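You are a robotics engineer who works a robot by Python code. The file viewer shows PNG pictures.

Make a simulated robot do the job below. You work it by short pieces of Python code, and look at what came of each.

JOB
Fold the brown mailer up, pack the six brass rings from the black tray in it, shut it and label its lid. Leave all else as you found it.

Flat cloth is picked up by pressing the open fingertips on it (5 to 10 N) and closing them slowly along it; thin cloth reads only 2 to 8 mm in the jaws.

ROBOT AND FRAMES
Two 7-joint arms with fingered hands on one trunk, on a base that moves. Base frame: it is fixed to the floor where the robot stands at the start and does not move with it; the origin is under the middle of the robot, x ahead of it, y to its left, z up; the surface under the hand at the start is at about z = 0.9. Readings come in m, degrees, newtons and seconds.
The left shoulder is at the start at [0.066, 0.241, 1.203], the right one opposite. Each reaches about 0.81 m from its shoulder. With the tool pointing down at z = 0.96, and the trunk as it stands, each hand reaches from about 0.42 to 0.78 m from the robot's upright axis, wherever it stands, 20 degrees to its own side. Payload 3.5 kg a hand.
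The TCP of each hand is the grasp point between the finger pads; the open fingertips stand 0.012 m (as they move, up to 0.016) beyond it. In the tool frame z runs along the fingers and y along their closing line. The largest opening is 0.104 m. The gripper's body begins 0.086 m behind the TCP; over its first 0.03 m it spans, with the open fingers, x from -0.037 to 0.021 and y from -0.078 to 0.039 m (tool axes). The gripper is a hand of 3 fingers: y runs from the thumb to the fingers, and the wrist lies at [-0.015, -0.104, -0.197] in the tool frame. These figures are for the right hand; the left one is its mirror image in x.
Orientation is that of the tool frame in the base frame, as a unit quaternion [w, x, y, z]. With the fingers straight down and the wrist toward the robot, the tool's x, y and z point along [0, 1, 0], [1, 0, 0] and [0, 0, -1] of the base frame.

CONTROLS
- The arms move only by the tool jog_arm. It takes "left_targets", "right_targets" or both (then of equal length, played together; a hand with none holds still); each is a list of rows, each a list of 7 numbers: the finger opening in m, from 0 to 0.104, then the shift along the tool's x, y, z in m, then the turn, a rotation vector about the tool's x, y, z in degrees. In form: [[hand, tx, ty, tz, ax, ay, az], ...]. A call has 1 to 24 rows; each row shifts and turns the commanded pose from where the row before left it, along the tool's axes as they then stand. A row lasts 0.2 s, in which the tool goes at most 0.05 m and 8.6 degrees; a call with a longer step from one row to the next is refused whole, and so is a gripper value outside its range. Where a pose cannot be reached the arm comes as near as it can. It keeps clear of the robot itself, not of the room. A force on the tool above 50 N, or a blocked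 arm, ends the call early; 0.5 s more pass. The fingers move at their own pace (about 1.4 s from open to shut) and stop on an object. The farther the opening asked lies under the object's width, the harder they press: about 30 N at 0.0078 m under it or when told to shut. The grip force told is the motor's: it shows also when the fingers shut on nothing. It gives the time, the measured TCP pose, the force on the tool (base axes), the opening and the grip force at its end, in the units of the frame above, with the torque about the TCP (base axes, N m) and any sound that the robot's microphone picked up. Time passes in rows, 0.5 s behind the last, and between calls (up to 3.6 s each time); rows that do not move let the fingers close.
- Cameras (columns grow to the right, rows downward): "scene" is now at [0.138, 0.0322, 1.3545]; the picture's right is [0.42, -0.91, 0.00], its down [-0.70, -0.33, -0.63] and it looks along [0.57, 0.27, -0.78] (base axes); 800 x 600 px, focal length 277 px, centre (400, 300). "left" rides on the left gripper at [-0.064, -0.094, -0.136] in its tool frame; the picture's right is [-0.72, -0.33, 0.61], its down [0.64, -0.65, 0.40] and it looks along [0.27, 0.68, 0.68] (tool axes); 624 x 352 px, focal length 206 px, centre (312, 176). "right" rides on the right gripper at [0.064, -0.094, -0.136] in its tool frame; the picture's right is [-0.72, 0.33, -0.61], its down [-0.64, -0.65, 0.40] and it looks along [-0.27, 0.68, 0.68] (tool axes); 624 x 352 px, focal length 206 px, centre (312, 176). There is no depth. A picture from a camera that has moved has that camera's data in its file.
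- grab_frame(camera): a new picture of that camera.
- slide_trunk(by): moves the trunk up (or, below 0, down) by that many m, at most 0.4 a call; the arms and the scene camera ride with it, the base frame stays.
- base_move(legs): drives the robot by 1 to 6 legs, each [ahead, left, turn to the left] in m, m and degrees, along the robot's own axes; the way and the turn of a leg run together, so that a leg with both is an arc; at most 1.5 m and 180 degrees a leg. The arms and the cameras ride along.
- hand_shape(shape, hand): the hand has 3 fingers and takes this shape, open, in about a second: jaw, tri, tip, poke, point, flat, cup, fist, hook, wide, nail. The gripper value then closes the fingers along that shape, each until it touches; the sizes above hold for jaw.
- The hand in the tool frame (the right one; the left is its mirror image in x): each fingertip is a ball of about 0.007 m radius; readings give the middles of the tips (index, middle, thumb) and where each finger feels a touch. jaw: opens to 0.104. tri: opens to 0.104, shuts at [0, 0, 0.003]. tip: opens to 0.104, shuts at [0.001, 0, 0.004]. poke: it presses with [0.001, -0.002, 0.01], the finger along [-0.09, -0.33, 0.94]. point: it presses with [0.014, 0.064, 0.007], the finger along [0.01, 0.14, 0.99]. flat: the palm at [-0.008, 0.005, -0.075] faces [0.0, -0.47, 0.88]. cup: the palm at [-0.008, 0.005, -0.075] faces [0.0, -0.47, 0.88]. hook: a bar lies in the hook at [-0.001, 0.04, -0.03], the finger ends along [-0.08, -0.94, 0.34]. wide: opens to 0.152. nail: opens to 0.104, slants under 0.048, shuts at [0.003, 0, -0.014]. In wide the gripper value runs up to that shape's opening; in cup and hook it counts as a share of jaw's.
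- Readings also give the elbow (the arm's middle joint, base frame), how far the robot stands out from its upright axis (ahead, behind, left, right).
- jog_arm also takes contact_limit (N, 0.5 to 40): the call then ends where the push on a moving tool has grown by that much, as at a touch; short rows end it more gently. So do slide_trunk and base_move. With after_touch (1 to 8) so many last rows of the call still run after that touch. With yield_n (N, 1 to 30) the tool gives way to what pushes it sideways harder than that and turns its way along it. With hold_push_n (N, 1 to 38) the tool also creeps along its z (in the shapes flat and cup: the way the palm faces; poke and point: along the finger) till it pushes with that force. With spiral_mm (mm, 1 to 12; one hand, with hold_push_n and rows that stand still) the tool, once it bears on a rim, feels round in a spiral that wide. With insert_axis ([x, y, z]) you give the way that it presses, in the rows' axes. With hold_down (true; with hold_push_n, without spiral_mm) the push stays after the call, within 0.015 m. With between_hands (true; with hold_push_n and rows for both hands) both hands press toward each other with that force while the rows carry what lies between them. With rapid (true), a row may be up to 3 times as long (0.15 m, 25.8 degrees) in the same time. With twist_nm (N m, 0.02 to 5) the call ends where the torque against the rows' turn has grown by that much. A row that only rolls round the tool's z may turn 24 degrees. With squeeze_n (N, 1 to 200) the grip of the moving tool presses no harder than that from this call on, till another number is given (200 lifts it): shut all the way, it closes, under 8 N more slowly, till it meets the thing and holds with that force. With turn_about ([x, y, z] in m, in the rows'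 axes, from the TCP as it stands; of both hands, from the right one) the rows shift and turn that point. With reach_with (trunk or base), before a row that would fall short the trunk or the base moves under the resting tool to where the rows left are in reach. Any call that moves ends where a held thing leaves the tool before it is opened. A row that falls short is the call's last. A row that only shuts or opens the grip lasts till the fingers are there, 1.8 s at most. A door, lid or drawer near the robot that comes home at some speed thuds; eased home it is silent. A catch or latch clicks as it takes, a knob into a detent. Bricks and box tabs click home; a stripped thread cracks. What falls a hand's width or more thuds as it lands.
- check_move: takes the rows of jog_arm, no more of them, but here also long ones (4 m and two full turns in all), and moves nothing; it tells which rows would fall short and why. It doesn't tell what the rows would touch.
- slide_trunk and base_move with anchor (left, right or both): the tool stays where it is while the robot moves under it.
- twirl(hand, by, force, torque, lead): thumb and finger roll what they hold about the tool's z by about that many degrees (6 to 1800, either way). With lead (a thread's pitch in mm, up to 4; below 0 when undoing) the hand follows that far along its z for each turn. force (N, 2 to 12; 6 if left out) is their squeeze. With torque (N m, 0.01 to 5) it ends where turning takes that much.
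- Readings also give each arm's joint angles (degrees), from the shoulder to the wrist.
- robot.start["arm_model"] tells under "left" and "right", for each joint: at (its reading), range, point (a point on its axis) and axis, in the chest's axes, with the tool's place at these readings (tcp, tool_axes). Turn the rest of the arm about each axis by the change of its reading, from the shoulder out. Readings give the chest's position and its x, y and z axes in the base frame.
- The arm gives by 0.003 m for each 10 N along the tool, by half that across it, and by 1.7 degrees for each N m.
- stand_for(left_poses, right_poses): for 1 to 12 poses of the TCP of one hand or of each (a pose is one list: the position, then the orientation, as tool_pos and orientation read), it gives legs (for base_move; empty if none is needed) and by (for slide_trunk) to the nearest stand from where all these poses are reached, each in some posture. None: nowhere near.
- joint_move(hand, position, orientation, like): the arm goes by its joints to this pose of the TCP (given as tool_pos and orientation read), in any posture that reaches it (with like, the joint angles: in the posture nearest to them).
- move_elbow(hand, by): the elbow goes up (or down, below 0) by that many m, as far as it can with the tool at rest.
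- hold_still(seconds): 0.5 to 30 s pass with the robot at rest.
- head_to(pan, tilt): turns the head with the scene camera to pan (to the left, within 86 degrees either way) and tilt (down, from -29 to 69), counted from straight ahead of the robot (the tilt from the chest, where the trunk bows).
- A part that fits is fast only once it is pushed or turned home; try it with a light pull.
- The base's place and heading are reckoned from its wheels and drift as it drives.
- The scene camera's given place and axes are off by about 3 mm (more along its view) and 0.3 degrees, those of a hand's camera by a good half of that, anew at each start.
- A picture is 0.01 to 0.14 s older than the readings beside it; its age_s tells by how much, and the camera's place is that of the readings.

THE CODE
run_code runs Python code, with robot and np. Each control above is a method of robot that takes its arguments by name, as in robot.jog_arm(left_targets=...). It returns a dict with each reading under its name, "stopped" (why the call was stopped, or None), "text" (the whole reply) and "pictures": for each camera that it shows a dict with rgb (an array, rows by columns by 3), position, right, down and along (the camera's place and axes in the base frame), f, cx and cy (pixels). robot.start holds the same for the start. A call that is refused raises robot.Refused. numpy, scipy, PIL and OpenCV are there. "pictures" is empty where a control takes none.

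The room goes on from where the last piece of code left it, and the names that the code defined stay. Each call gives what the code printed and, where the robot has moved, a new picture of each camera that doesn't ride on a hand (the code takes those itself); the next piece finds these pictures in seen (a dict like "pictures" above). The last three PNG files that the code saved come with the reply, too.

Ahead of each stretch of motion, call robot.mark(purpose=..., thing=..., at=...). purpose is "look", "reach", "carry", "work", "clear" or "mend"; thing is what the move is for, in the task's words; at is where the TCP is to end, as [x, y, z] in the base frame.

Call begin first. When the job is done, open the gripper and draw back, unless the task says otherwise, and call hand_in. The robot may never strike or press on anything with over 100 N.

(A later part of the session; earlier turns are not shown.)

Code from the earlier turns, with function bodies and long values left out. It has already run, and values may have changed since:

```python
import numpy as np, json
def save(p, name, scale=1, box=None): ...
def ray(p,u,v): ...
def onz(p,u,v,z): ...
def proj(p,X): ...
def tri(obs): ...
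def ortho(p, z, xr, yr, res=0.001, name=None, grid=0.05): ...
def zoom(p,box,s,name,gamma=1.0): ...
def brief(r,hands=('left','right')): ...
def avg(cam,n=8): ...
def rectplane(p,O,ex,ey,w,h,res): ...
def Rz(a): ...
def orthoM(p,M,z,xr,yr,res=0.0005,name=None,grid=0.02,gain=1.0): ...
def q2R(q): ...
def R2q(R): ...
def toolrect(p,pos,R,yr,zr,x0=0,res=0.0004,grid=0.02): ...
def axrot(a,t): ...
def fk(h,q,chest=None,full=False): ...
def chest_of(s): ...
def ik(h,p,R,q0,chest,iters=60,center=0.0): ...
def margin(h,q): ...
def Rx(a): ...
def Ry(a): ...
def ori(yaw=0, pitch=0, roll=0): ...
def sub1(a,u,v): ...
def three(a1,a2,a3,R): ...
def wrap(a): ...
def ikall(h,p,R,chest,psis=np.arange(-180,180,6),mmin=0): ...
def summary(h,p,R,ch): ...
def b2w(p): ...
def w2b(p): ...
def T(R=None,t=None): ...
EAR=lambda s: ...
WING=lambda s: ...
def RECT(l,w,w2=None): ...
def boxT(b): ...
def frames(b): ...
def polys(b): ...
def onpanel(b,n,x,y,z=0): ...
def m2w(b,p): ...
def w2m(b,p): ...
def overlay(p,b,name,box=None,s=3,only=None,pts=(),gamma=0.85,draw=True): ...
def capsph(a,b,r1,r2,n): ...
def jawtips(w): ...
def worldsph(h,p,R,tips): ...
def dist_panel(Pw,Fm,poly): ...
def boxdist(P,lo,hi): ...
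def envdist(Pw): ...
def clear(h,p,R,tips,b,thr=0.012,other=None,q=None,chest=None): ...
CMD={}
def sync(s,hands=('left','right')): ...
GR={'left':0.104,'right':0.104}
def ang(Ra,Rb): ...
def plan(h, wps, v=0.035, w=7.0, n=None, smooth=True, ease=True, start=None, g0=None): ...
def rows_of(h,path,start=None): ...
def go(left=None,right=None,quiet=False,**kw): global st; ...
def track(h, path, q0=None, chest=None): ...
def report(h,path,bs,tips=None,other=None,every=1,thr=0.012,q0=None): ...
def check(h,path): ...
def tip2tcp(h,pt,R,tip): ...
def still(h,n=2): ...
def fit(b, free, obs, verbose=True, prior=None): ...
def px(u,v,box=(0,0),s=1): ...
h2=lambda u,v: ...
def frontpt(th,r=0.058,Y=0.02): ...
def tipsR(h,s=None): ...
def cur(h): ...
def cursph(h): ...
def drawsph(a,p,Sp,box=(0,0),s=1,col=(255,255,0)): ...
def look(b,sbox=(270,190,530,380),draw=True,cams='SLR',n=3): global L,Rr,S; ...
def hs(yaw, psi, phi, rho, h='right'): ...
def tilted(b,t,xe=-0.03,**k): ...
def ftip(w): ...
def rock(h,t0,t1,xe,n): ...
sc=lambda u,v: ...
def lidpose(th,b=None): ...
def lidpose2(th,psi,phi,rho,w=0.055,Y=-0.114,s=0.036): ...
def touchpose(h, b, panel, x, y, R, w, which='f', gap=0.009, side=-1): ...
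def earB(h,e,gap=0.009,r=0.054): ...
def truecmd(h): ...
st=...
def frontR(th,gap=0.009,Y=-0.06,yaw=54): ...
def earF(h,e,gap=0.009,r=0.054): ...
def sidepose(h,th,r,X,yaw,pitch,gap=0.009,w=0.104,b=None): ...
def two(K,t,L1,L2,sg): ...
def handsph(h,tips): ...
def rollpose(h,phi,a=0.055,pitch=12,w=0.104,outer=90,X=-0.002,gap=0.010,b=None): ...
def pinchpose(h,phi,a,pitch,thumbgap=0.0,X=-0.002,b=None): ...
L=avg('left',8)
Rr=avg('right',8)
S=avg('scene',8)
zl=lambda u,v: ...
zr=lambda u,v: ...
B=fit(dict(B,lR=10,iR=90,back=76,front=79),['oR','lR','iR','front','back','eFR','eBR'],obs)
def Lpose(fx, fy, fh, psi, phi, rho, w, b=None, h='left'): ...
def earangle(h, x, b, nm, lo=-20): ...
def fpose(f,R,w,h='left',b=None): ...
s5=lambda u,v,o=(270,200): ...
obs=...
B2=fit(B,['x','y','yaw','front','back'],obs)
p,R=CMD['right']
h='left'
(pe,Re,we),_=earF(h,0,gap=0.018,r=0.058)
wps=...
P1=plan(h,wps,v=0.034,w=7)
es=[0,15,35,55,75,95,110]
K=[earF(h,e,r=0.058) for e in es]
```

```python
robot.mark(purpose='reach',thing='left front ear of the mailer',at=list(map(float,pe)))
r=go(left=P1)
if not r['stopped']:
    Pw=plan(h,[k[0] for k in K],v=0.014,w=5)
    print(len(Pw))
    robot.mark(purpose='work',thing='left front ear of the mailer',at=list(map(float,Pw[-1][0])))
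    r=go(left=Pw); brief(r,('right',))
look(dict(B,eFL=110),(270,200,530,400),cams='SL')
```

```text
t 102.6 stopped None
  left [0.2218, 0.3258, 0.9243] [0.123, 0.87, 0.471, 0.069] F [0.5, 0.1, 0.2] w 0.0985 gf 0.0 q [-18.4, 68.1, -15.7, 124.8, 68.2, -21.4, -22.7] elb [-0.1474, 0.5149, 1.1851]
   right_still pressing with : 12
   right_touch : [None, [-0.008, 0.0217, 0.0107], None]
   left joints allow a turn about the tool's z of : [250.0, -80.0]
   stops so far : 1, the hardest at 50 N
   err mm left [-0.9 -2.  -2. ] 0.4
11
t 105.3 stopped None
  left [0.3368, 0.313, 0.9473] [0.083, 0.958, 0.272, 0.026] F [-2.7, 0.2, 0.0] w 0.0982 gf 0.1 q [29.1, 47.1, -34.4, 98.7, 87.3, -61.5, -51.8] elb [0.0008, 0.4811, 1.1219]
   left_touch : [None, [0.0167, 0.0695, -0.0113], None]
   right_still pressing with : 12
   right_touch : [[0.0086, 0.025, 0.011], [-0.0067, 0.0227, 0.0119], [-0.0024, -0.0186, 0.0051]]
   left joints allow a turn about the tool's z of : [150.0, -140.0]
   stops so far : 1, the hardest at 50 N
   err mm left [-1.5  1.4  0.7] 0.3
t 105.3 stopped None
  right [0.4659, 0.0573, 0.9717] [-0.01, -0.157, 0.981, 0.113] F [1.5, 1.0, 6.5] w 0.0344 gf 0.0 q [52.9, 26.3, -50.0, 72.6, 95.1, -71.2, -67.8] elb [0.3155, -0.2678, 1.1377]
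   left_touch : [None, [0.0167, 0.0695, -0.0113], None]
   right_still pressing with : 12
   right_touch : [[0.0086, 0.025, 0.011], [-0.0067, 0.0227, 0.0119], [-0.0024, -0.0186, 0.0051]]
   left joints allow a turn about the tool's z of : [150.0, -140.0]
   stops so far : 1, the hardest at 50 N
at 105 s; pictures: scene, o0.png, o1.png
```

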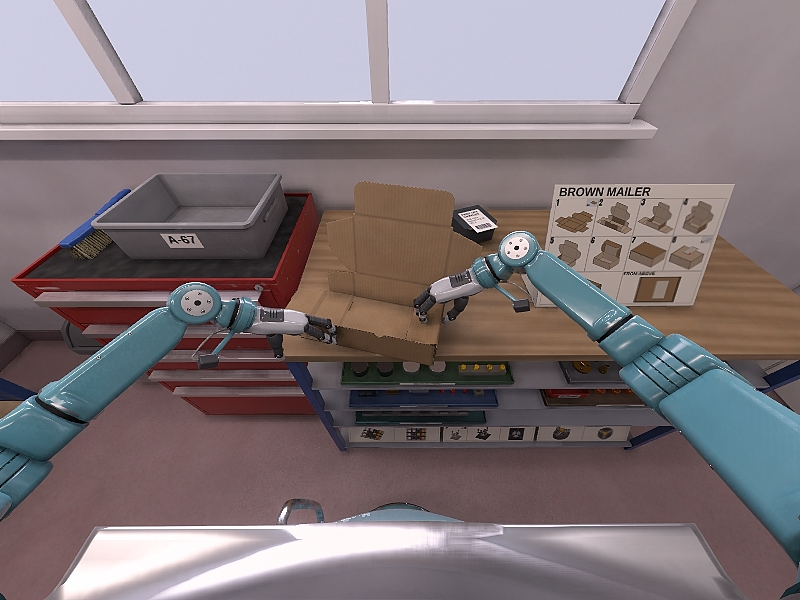

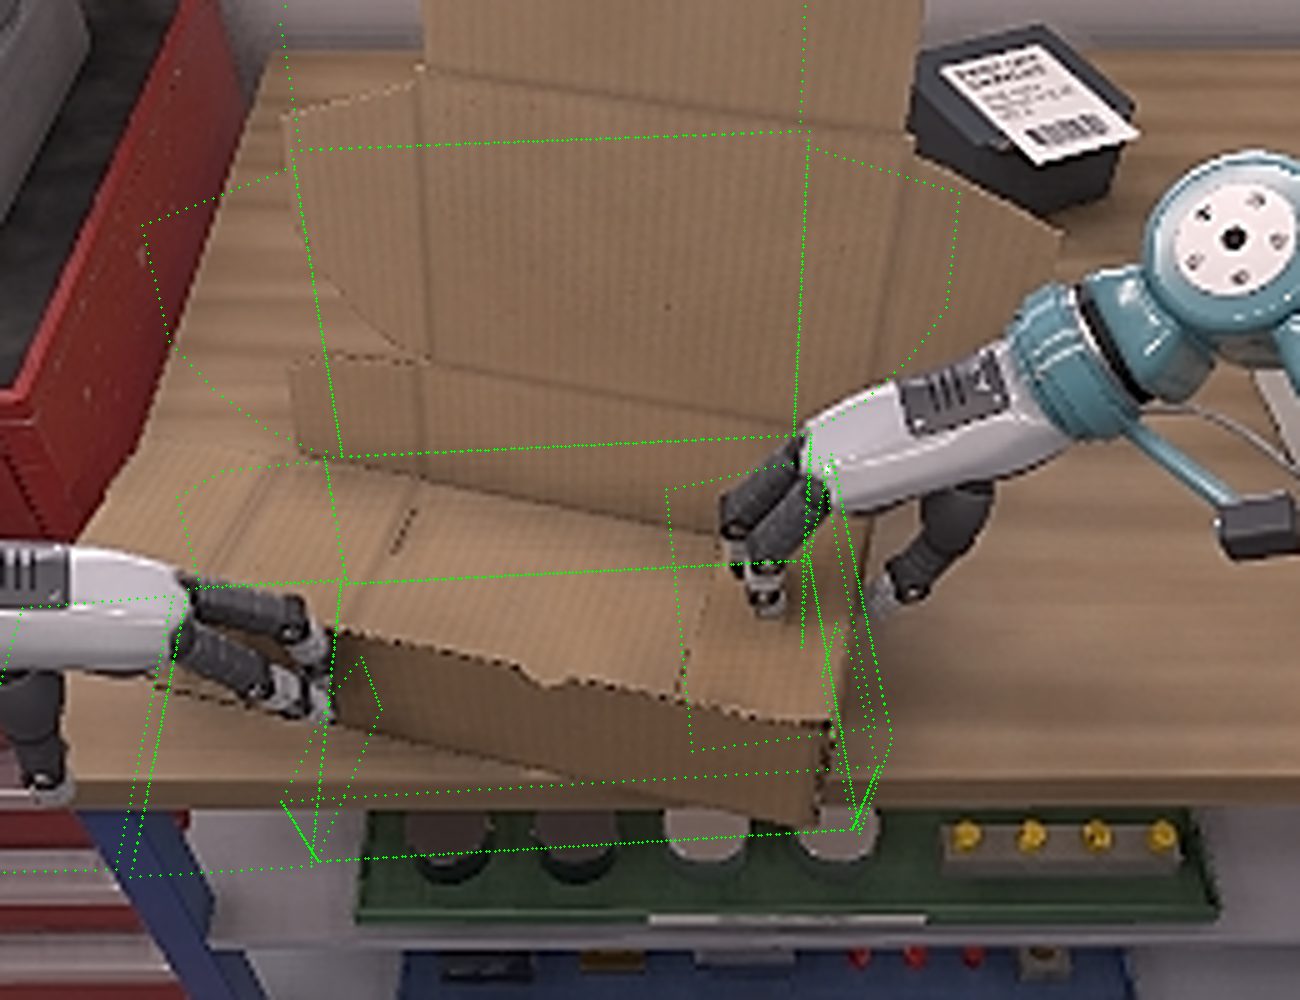

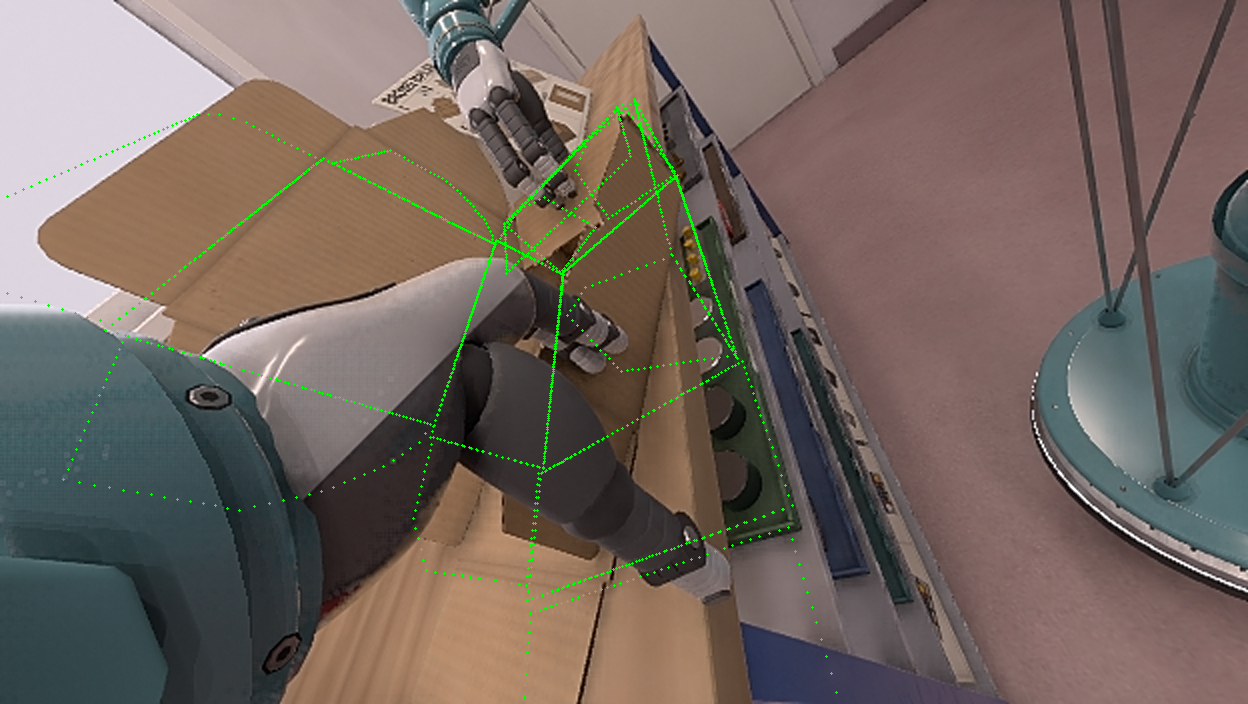

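```python
zoom(Rr,(150,80,420,330),5,'z1.png',0.8)
zoom(L,(200,30,380,300),5,'z2.png',0.7)
zoom(S,(280,260,470,380),7,'z3.png',0.8)
```

```text
at 105 s; pictures: z1.png, z2.png, z3.png
```

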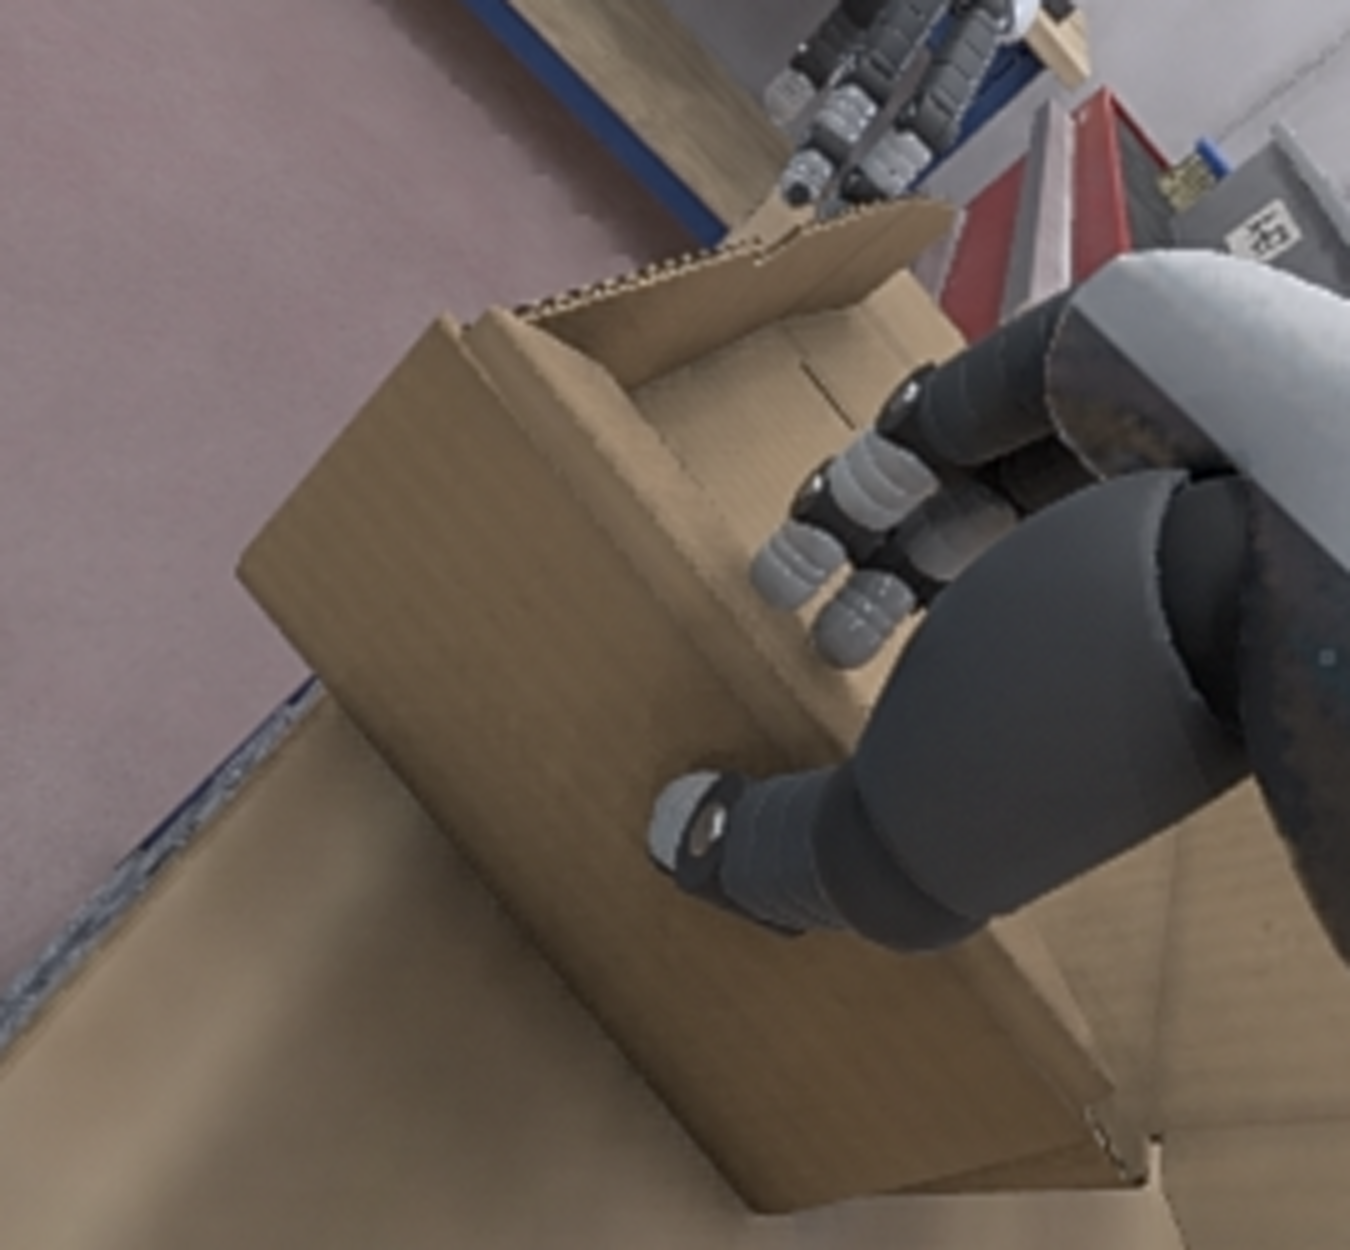

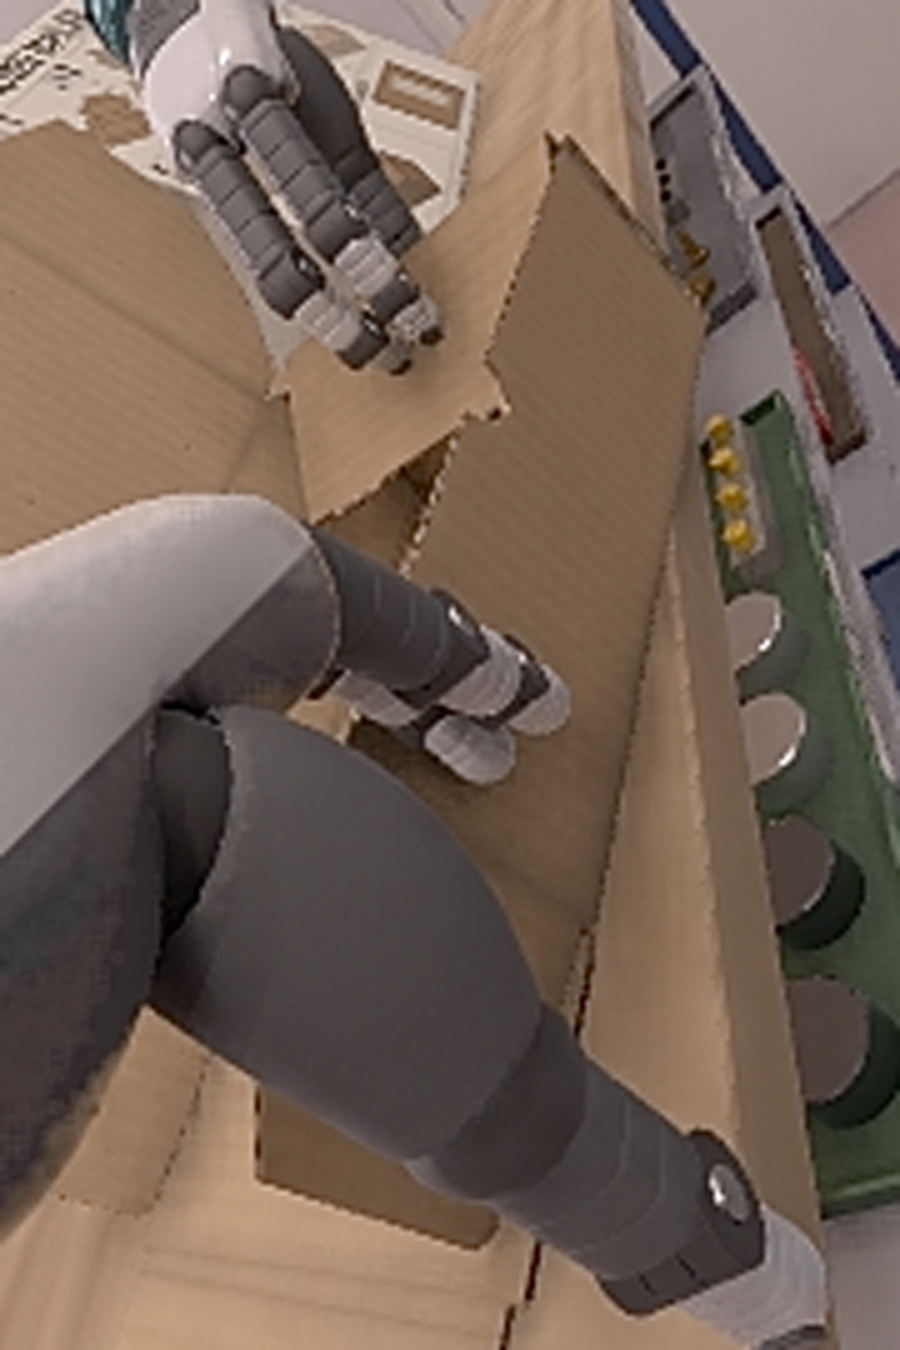

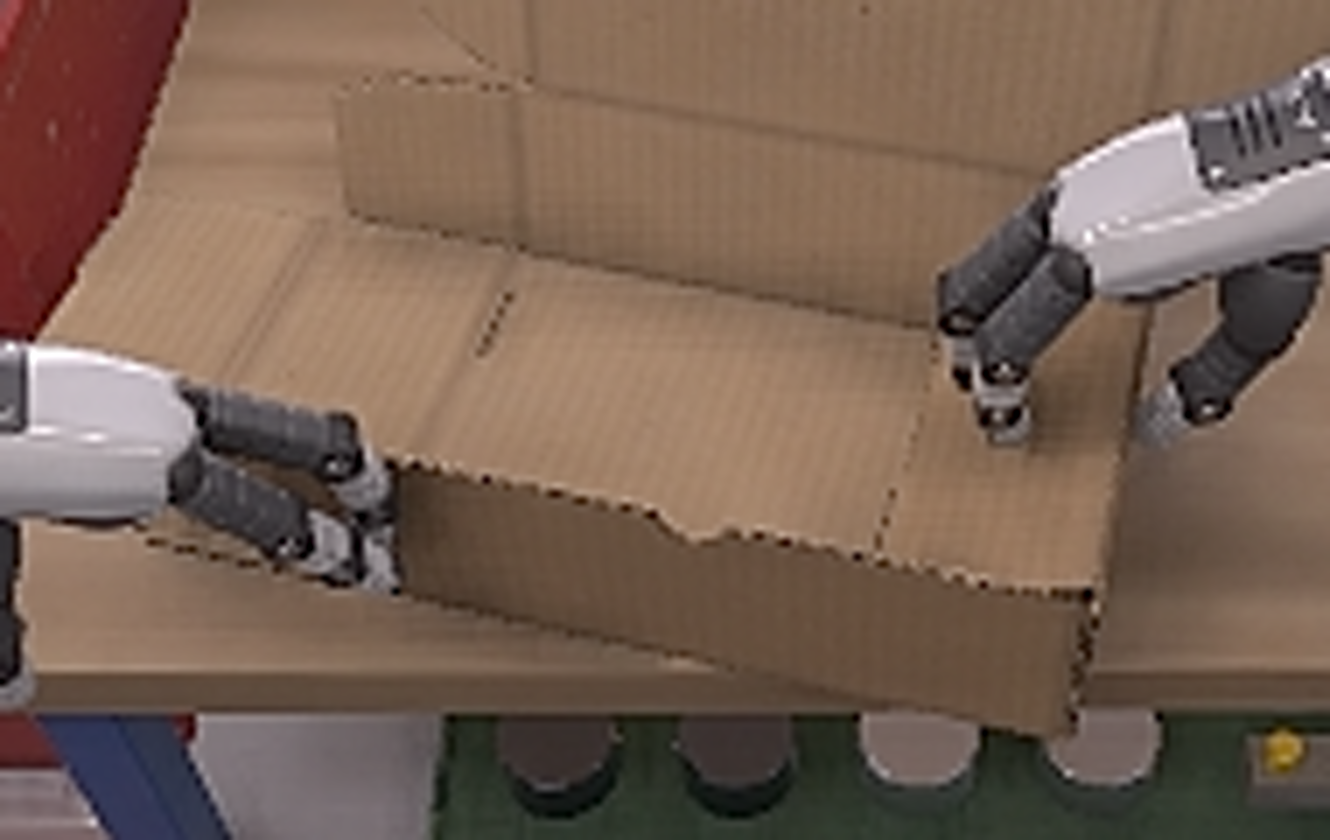

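```python
a=lambda u,v:px(u,v,(280,260),7); c=lambda u,v:px(u,v,(150,80),5); d=lambda u,v:px(u,v,(200,30),5)
obs=[(S,'front',(0,0.1185),a(1075,733)),(S,'front',(0.076,0.1185),a(1090,593)),(S,'front',(0.076,0),a(692,522)),(S,'eBL',(0.074,-0.058),a(335,93)),(S,'eBL',(0.074,-0.003),a(350,213)),(S,'back',(0,0.1185),a(520,250)),
(S,'wL',(0.069,-0.122),s5(282,117)),(S,'wR',(0.069,0.122),s5(1062,233)),
(Rr,'oR',(0,-0.08),c(238,572)),(Rr,'oR',(0,0.08),c(757,1213)),(Rr,'oR',(0.078,-0.08),c(443,317)),(Rr,'iR',(0,-0.076),c(495,305)),(Rr,'iR',(0,0.076),c(1113,1088)),(Rr,'back',(0.077,-0.1185),c(1143,1185)),
(L,'iR',(0.075,0.073),d(310,522)),(L,'iR',(0,0.076),d(285,365)),(L,'front',(0.076,0.1185),d(565,140)),(L,'front',(0,0.1185),d(703,305)),(L,'eFL',(0.074,0.003),d(480,1248)),(L,'eFL',(0.074,0.058),d(258,1178))]
B2=fit(dict(B,x=0.45,y=0.15,yaw=2,eFL=10,lR=60,iR=60),['x','y','yaw','front','back','oR','lR','iR','eFL'],obs)
overlay(S,B2,'o0.png',(270,200,530,400),5); overlay(L,B2,'o1.png',s=2); overlay(Rr,B2,'o2.png',(150,80,420,330),4)
for h in ('left','right'):
    p,R=cur(h); t=np.array(st[h+'_fingertips'])
    print(h,np.round([w2m(B2,p+R@x) for x in t],4), GR[h])
print(w2b(np.array([B2['x'],B2['y'],0.9])), [np.round(w2b(onpanel(B2,'iL',0.078,y)),3) for y in (-0.073,0.073)])
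```

```text
{'x': 0.4688, 'y': 0.1646, 'yaw': 0.5, 'front': 89.8, 'back': 77.7, 'oR': 87.6, 'lR': 48.1, 'iR': 76.1, 'eFL': 5.1} res [[-0.8, 1.4], [0.3, 3.1], [1.4, 1.1], [2.4, 0.8], [2.1, 0.6], [3.0, 1.1], [3.5, 0.1], [2.3, 0.2], [1.8, -2.2], [2.3, -0.6], [-0.5, -0.4], [0.2, 0.9], [0.1, -0.3], [0.6, -0.9], [-0.0, 0.3], [-1.2, -1.5], [-1.7, 0.7], [-1.5, 2.1], [0.1, -0.3], [0.2, -0.9]]
left [[-0.1064  0.097   0.0543]
 [-0.0909  0.1047  0.0527]
 [-0.1614  0.2     0.0351]] 0.104
right [[-0.0174 -0.0848  0.0737]
 [-0.0009 -0.0809  0.0736]
 [ 0.0035 -0.1304  0.0635]] 0.032712555325133896
[ 0.07968721 -0.26608422  0.9       ] [array([ 0.222, -0.009,  0.902]), array([0.08 , 0.028, 0.902])]
at 105 s; pictures: o0.png, o1.png, o2.png
```

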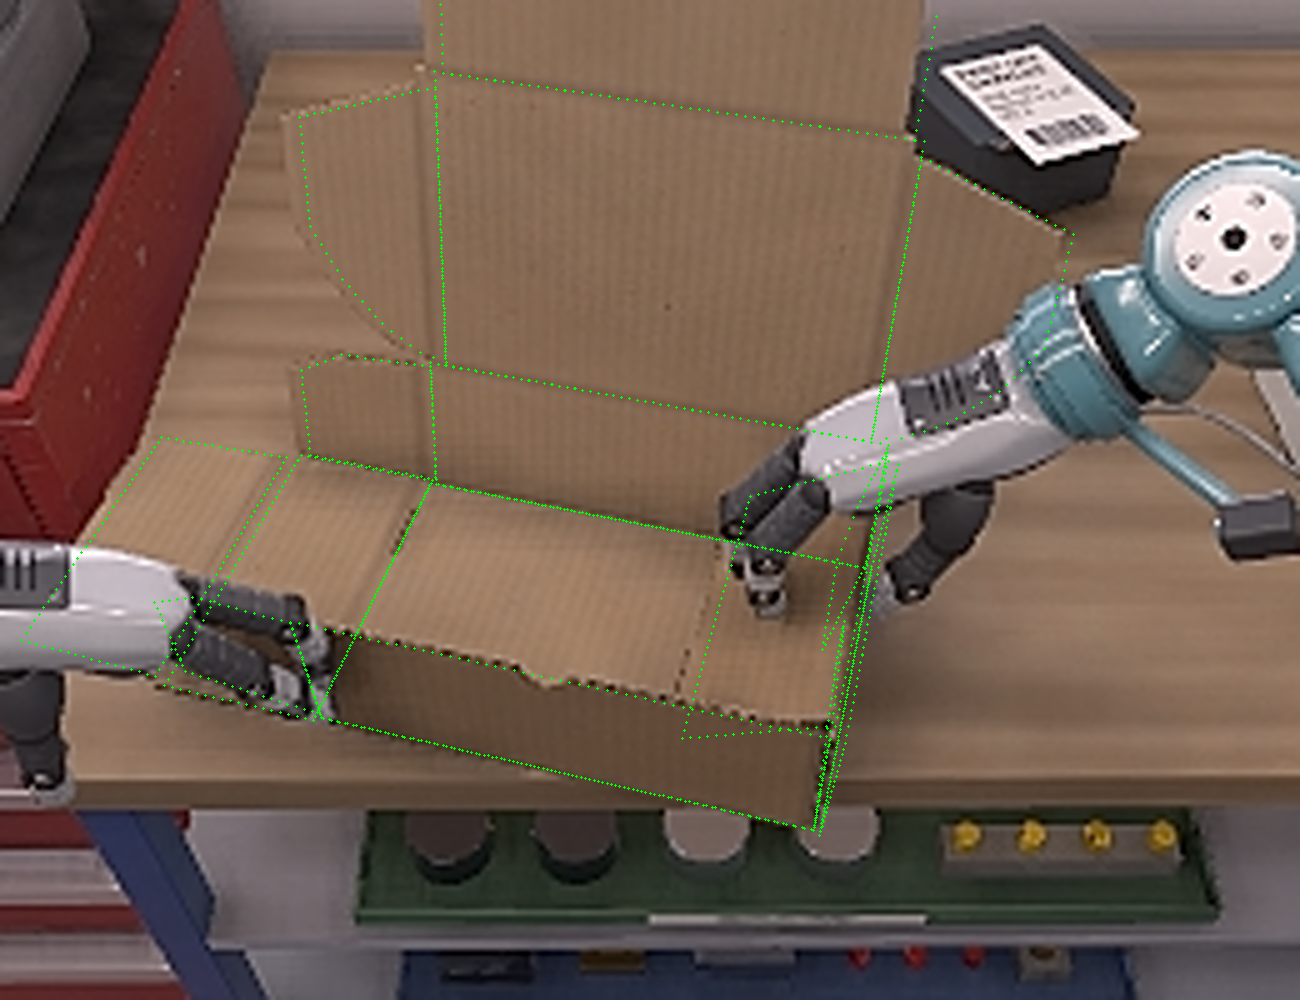

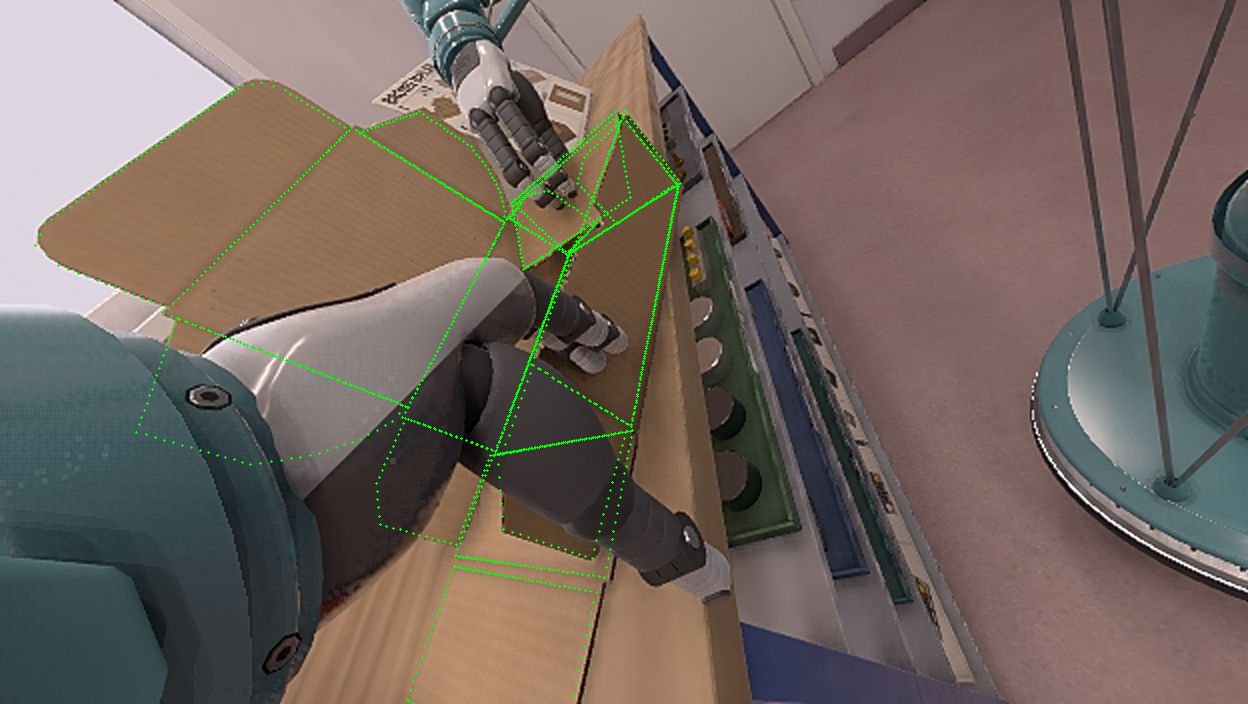

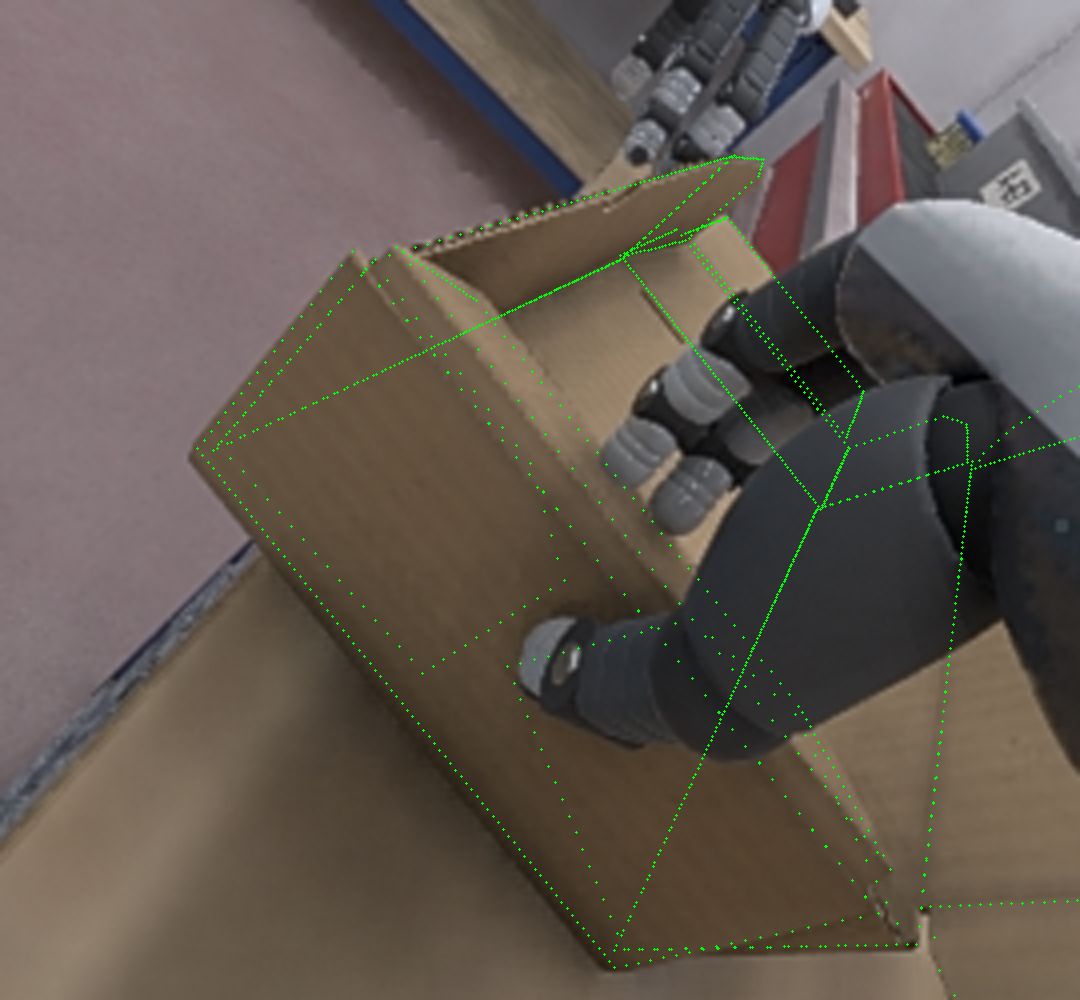

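```python
B=dict(B2,eFR=90,eBR=90)
def pinch2(h,phi,a,pitch,l,X,yaw=90,outer=90,thumbgap=0.0,b=None):
    s=1 if h=='right' else -1; k='R' if h=='right' else 'L'; w=0.03
    bb=dict(b or B,**{'o'+k:outer,'l'+k:l,'i'+k:phi-l}); R=ori(bb['yaw']+s*yaw,pitch); Fo=frames(bb)['o'+k]
    for _ in range(8):
        p,R,w=touchpose(h,bb,'i'+k,a,s*X,R,w,gap=0.0085); t=p+R@jawtips(w)[2]
        g=-(t-Fo[:3,3])@Fo[:3,2]-0.0085-thumbgap; w=float(np.clip(w-g/np.cos(np.radians(pitch)),0,0.104))
    return (p,R,w),bb
print(truecmd('right')); print(np.round(w2m(B,CMD['right'][0]),4),np.round(w2m(B,cur('right')[0]),4))
KR=[pinch2('right',*k) for k in [(126,0.038,12,48,-0.010,105,88),(138,0.041,10,50,-0.012,99,89),(152,0.044,7,52,-0.015,94,90),(166,0.046,4,55,-0.017,91,90),(180,0.047,2,60,-0.018,90,90)]]
for k in KR: print(np.round(w2m(B,k[0][0]),4),round(k[0][2],4))
report('right',[k[0] for k in KR],[k[1] for k in KR],other=cursph('left'),thr=0.006);
```

```text
[-0.00070575 -0.00119787 -0.00393442]
[-0.0045 -0.1085  0.0678] [-0.0038 -0.1073  0.0717]
[-0.0058 -0.1077  0.0698] 0.0369
[-0.0107 -0.1071  0.0603] 0.034
[-0.016  -0.1087  0.0506] 0.0278
[-0.0192 -0.1129  0.0438] 0.0187
[-0.0205 -0.1181  0.0396] 0.008
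0 ([52, 27, -50, 75, 93, -70, -64], 44) ['thumb-eFR:6', 'thumb-oR:-0', 'fing-iR:-0']
1 ([49, 28, -49, 81, 86, -66, -55], 49) ['thumb-eFR:4', 'thumb-oR:-0', 'fing-iR:-0']
2 ([47, 29, -50, 85, 79, -64, -46], 50) ['thumb-eFR:3', 'thumb-oR:-0', 'fing-iR:-0']
3 ([46, 29, -50, 87, 74, -65, -40], 50) ['thumb-eFR:3', 'thumb-oR:-0', 'fing-iR:-0']
4 ([46, 29, -50, 88, 72, -66, -37], 49) ['fing-eFR:3', 'thumb-eFR:3', 'fing-oR:6', 'thumb-oR:-0', 'fing-iR:-0', 'thumb-iR:6']
at 105 s; pictures: scene
```

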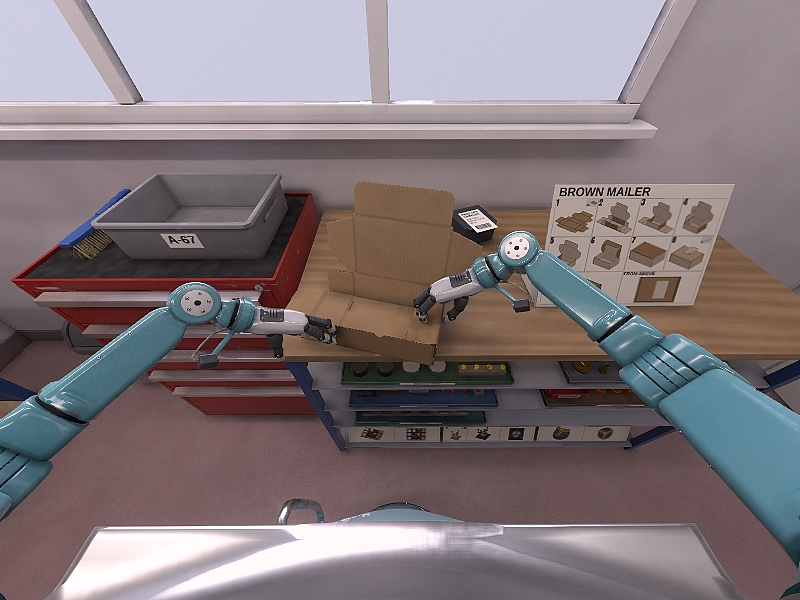

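```python
KR=[pinch2('right',*k) for k in [(138,0.041,10,50,-0.010,101,89),(152,0.044,7,52,-0.011,95,90),(166,0.046,4,55,-0.012,91,90),(180,0.047,2,60,-0.012,90,90)]]
wps=[k[0] for k in KR]; wps[-1]=(wps[-1][0],wps[-1][1],0.005)
P=plan('right',wps,v=0.0045,w=3); print(len(P))
robot.mark(purpose='work',thing='right inner panel of the mailer',at=list(map(float,P[-1][0])))
r=go(right=P,contact_limit=16,squeeze_n=14); brief(r,('left',))
look(dict(B,oR=90,lR=60,iR=120),(270,200,530,400),cams='SL'); overlay(Rr,dict(B,oR=90,lR=60,iR=120),'o2.png',(130,40,430,330),4,draw=False)
```

```text
10
t 107.3 stopped stopped in row 7 (right hand): the force on the tool changed by as much as was asked; the commanded pose now lies on the row's line, as far along as the tool got
  right [0.4655, 0.061, 0.9704] [0.001, -0.067, 0.994, 0.084] F [-0.4, -1.4, 5.0] w 0.0334 gf 5.0 q [50.9, 29.0, -51.5, 81.7, 86.3, -63.9, -51.5] elb [0.3096, -0.2831, 1.1335]
   right_touch : [[0.007, 0.0221, 0.009], [-0.0069, 0.0237, 0.0119], [-0.0017, -0.019, 0.0046]]
   right joints allow a turn about the tool's z of : [140.0, -80.0]
   stops so far : 1, the hardest at 50 N
   stopped in row 7 (right hand) : the force on the tool changed by as much as was asked; the commanded pose now lies on the row's line, as far along as the tool got
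   err mm right [0. 0. 0.] 0.0
t 107.3 stopped stopped in row 7 (right hand): the force on the tool changed by as much as was asked; the commanded pose now lies on the row's line, as far along as the tool got
  left [0.3372, 0.3128, 0.9474] [0.083, 0.958, 0.274, 0.026] F [0.0, -0.5, -0.5] w 0.0987 gf 0.1 q [29.1, 47.1, -34.4, 98.8, 87.2, -61.4, -51.5] elb [0.0008, 0.4811, 1.1219]
   right_touch : [[0.007, 0.0221, 0.009], [-0.0069, 0.0237, 0.0119], [-0.0017, -0.019, 0.0046]]
   right joints allow a turn about the tool's z of : [140.0, -80.0]
   stops so far : 1, the hardest at 50 N
   stopped in row 7 (right hand) : the force on the tool changed by as much as was asked; the commanded pose now lies on the row's line, as far along as the tool got
at 107 s; pictures: scene, o0.png, o1.png, o2.png
```

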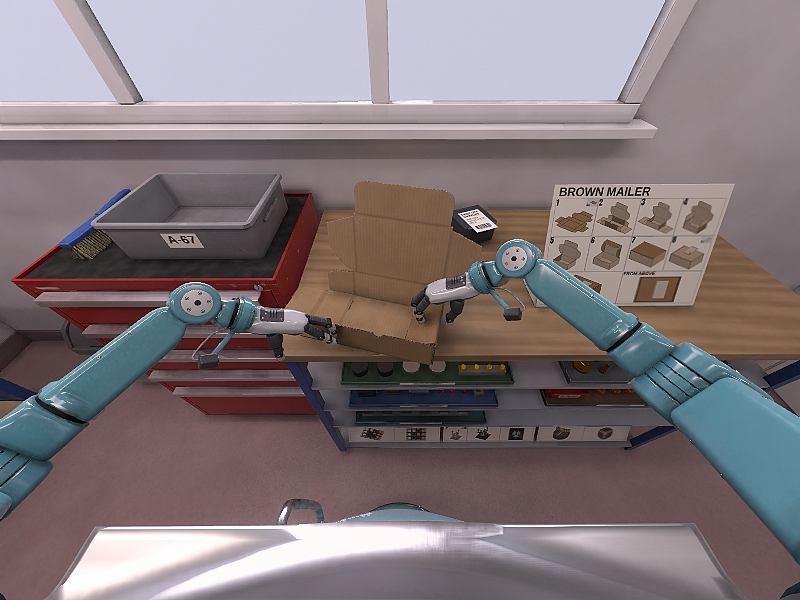

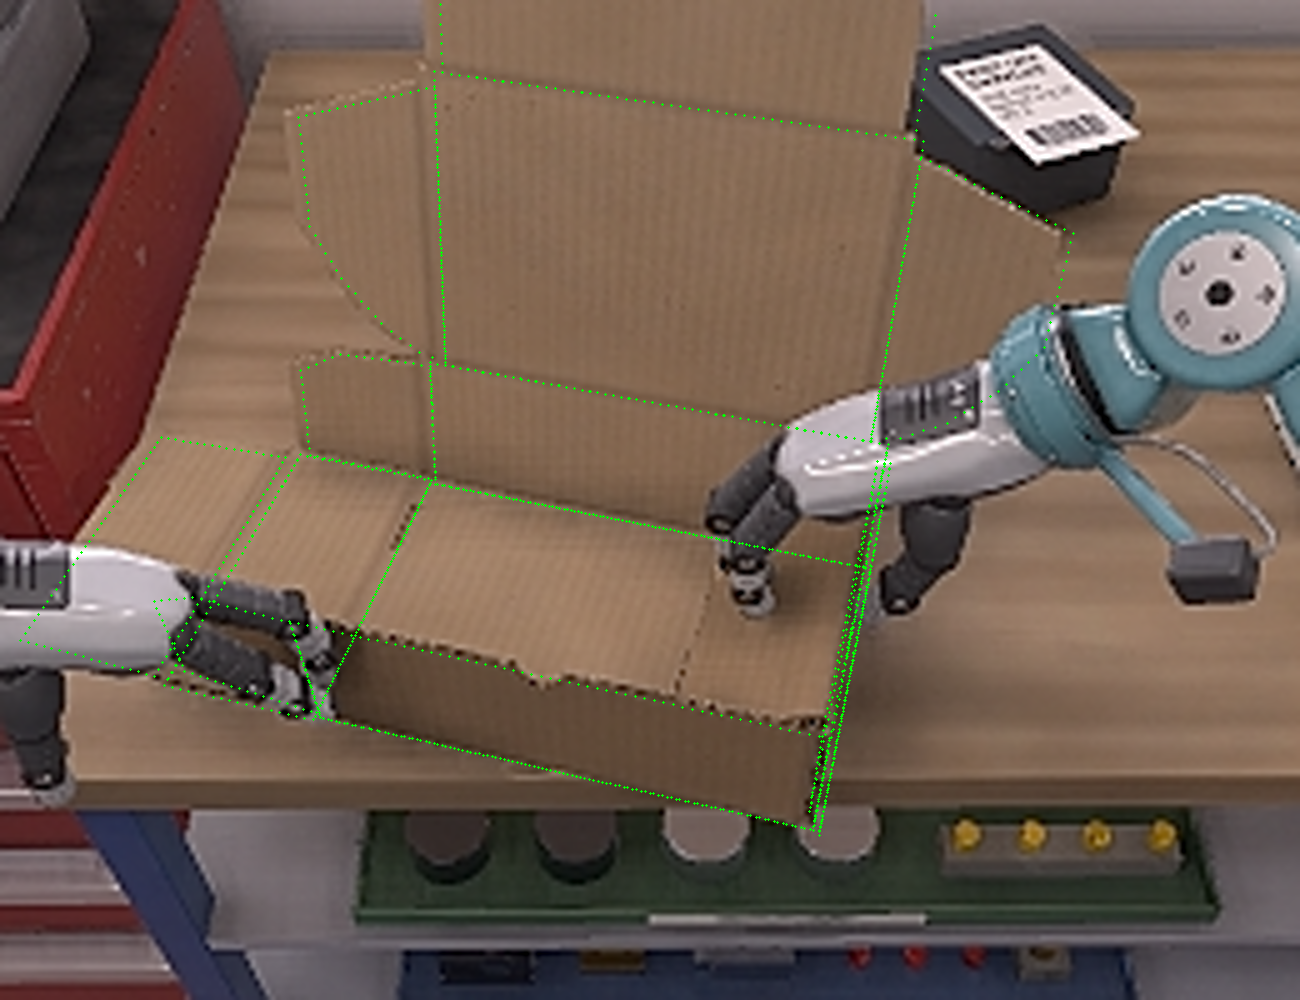

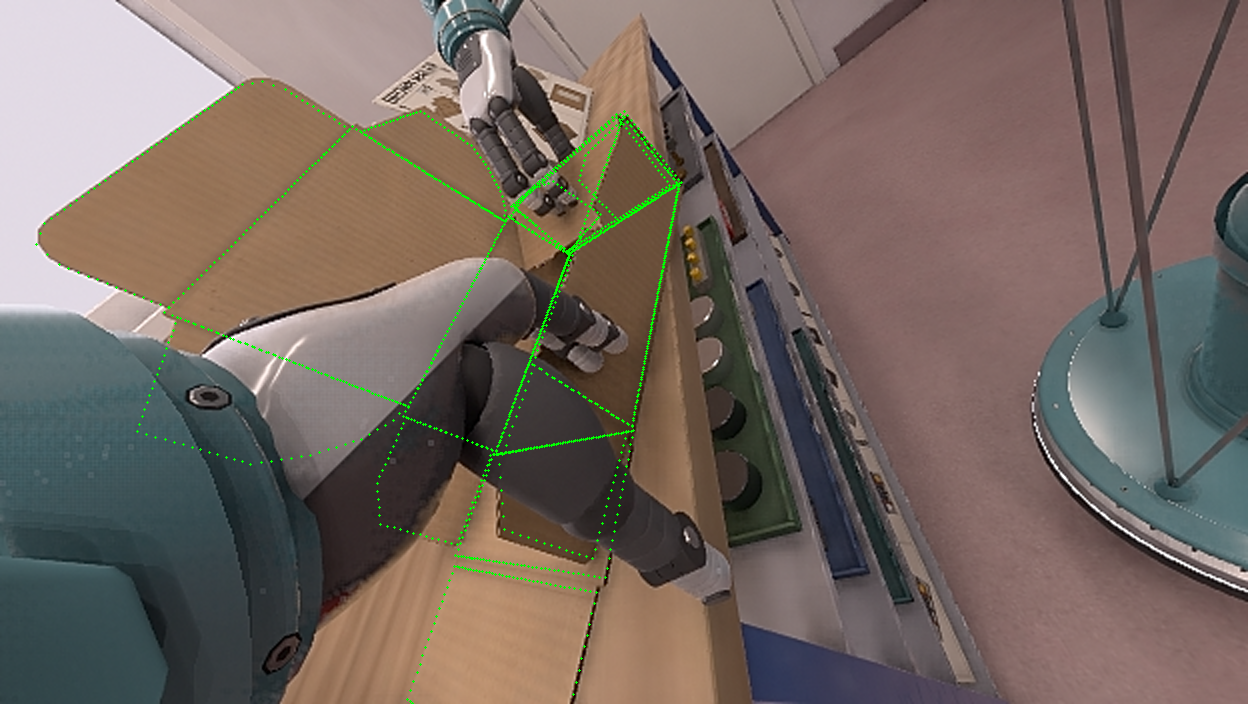

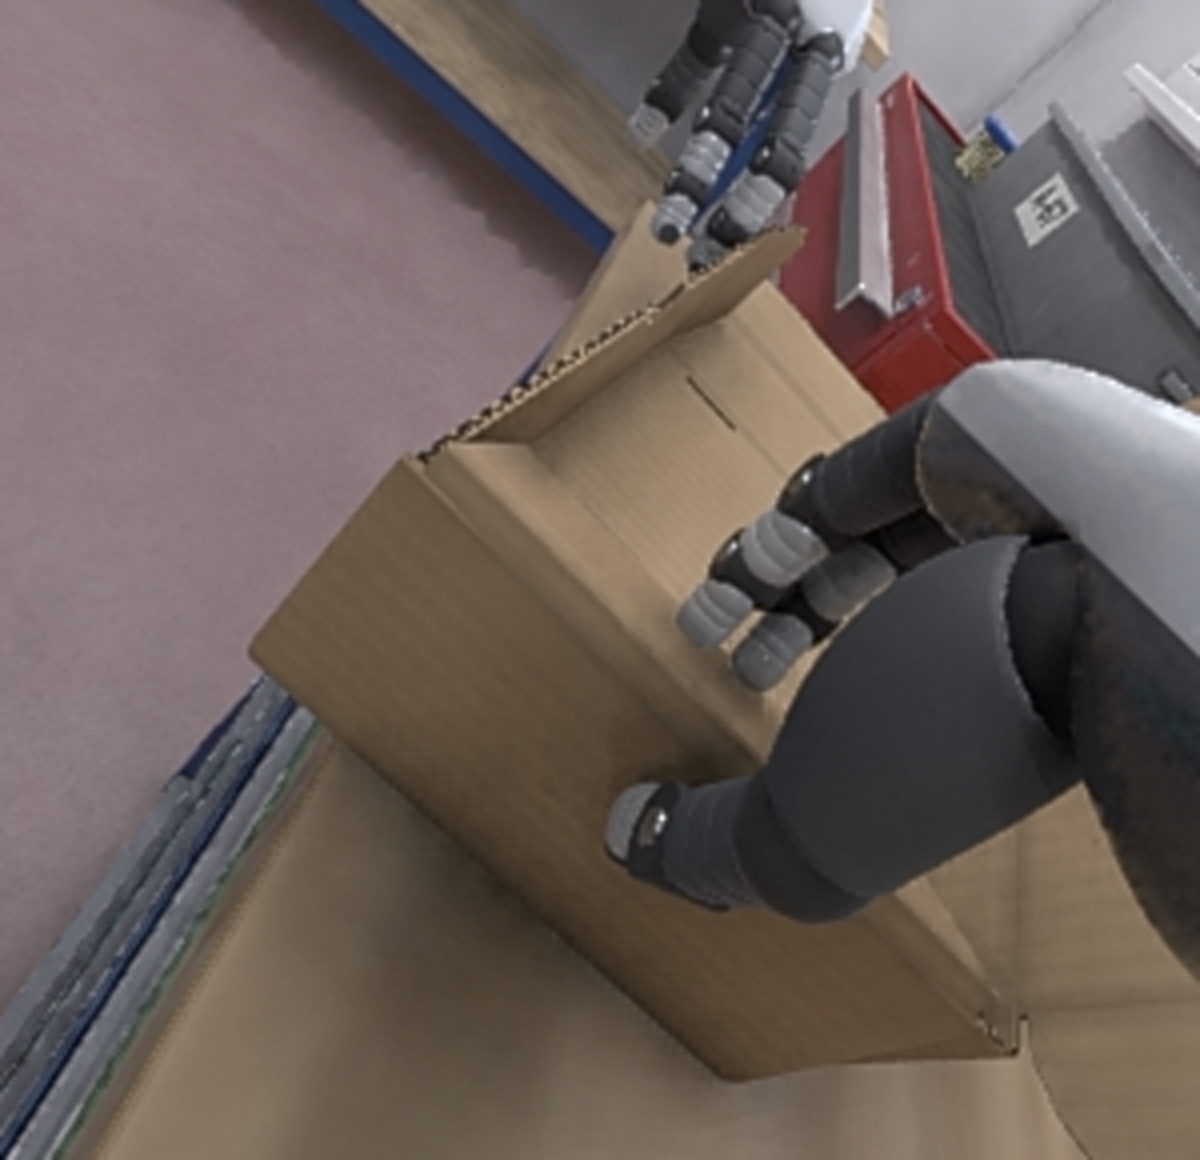

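```python
zoom(Rr,(170,120,330,260),8,'z1.png',0.8)
zoom(L,(200,30,380,300),5,'z2.png',0.7)
zoom(Rr,(310,230,430,330),10,'z3.png',0.7)
```

```text
at 107 s; pictures: z1.png, z2.png, z3.png
```

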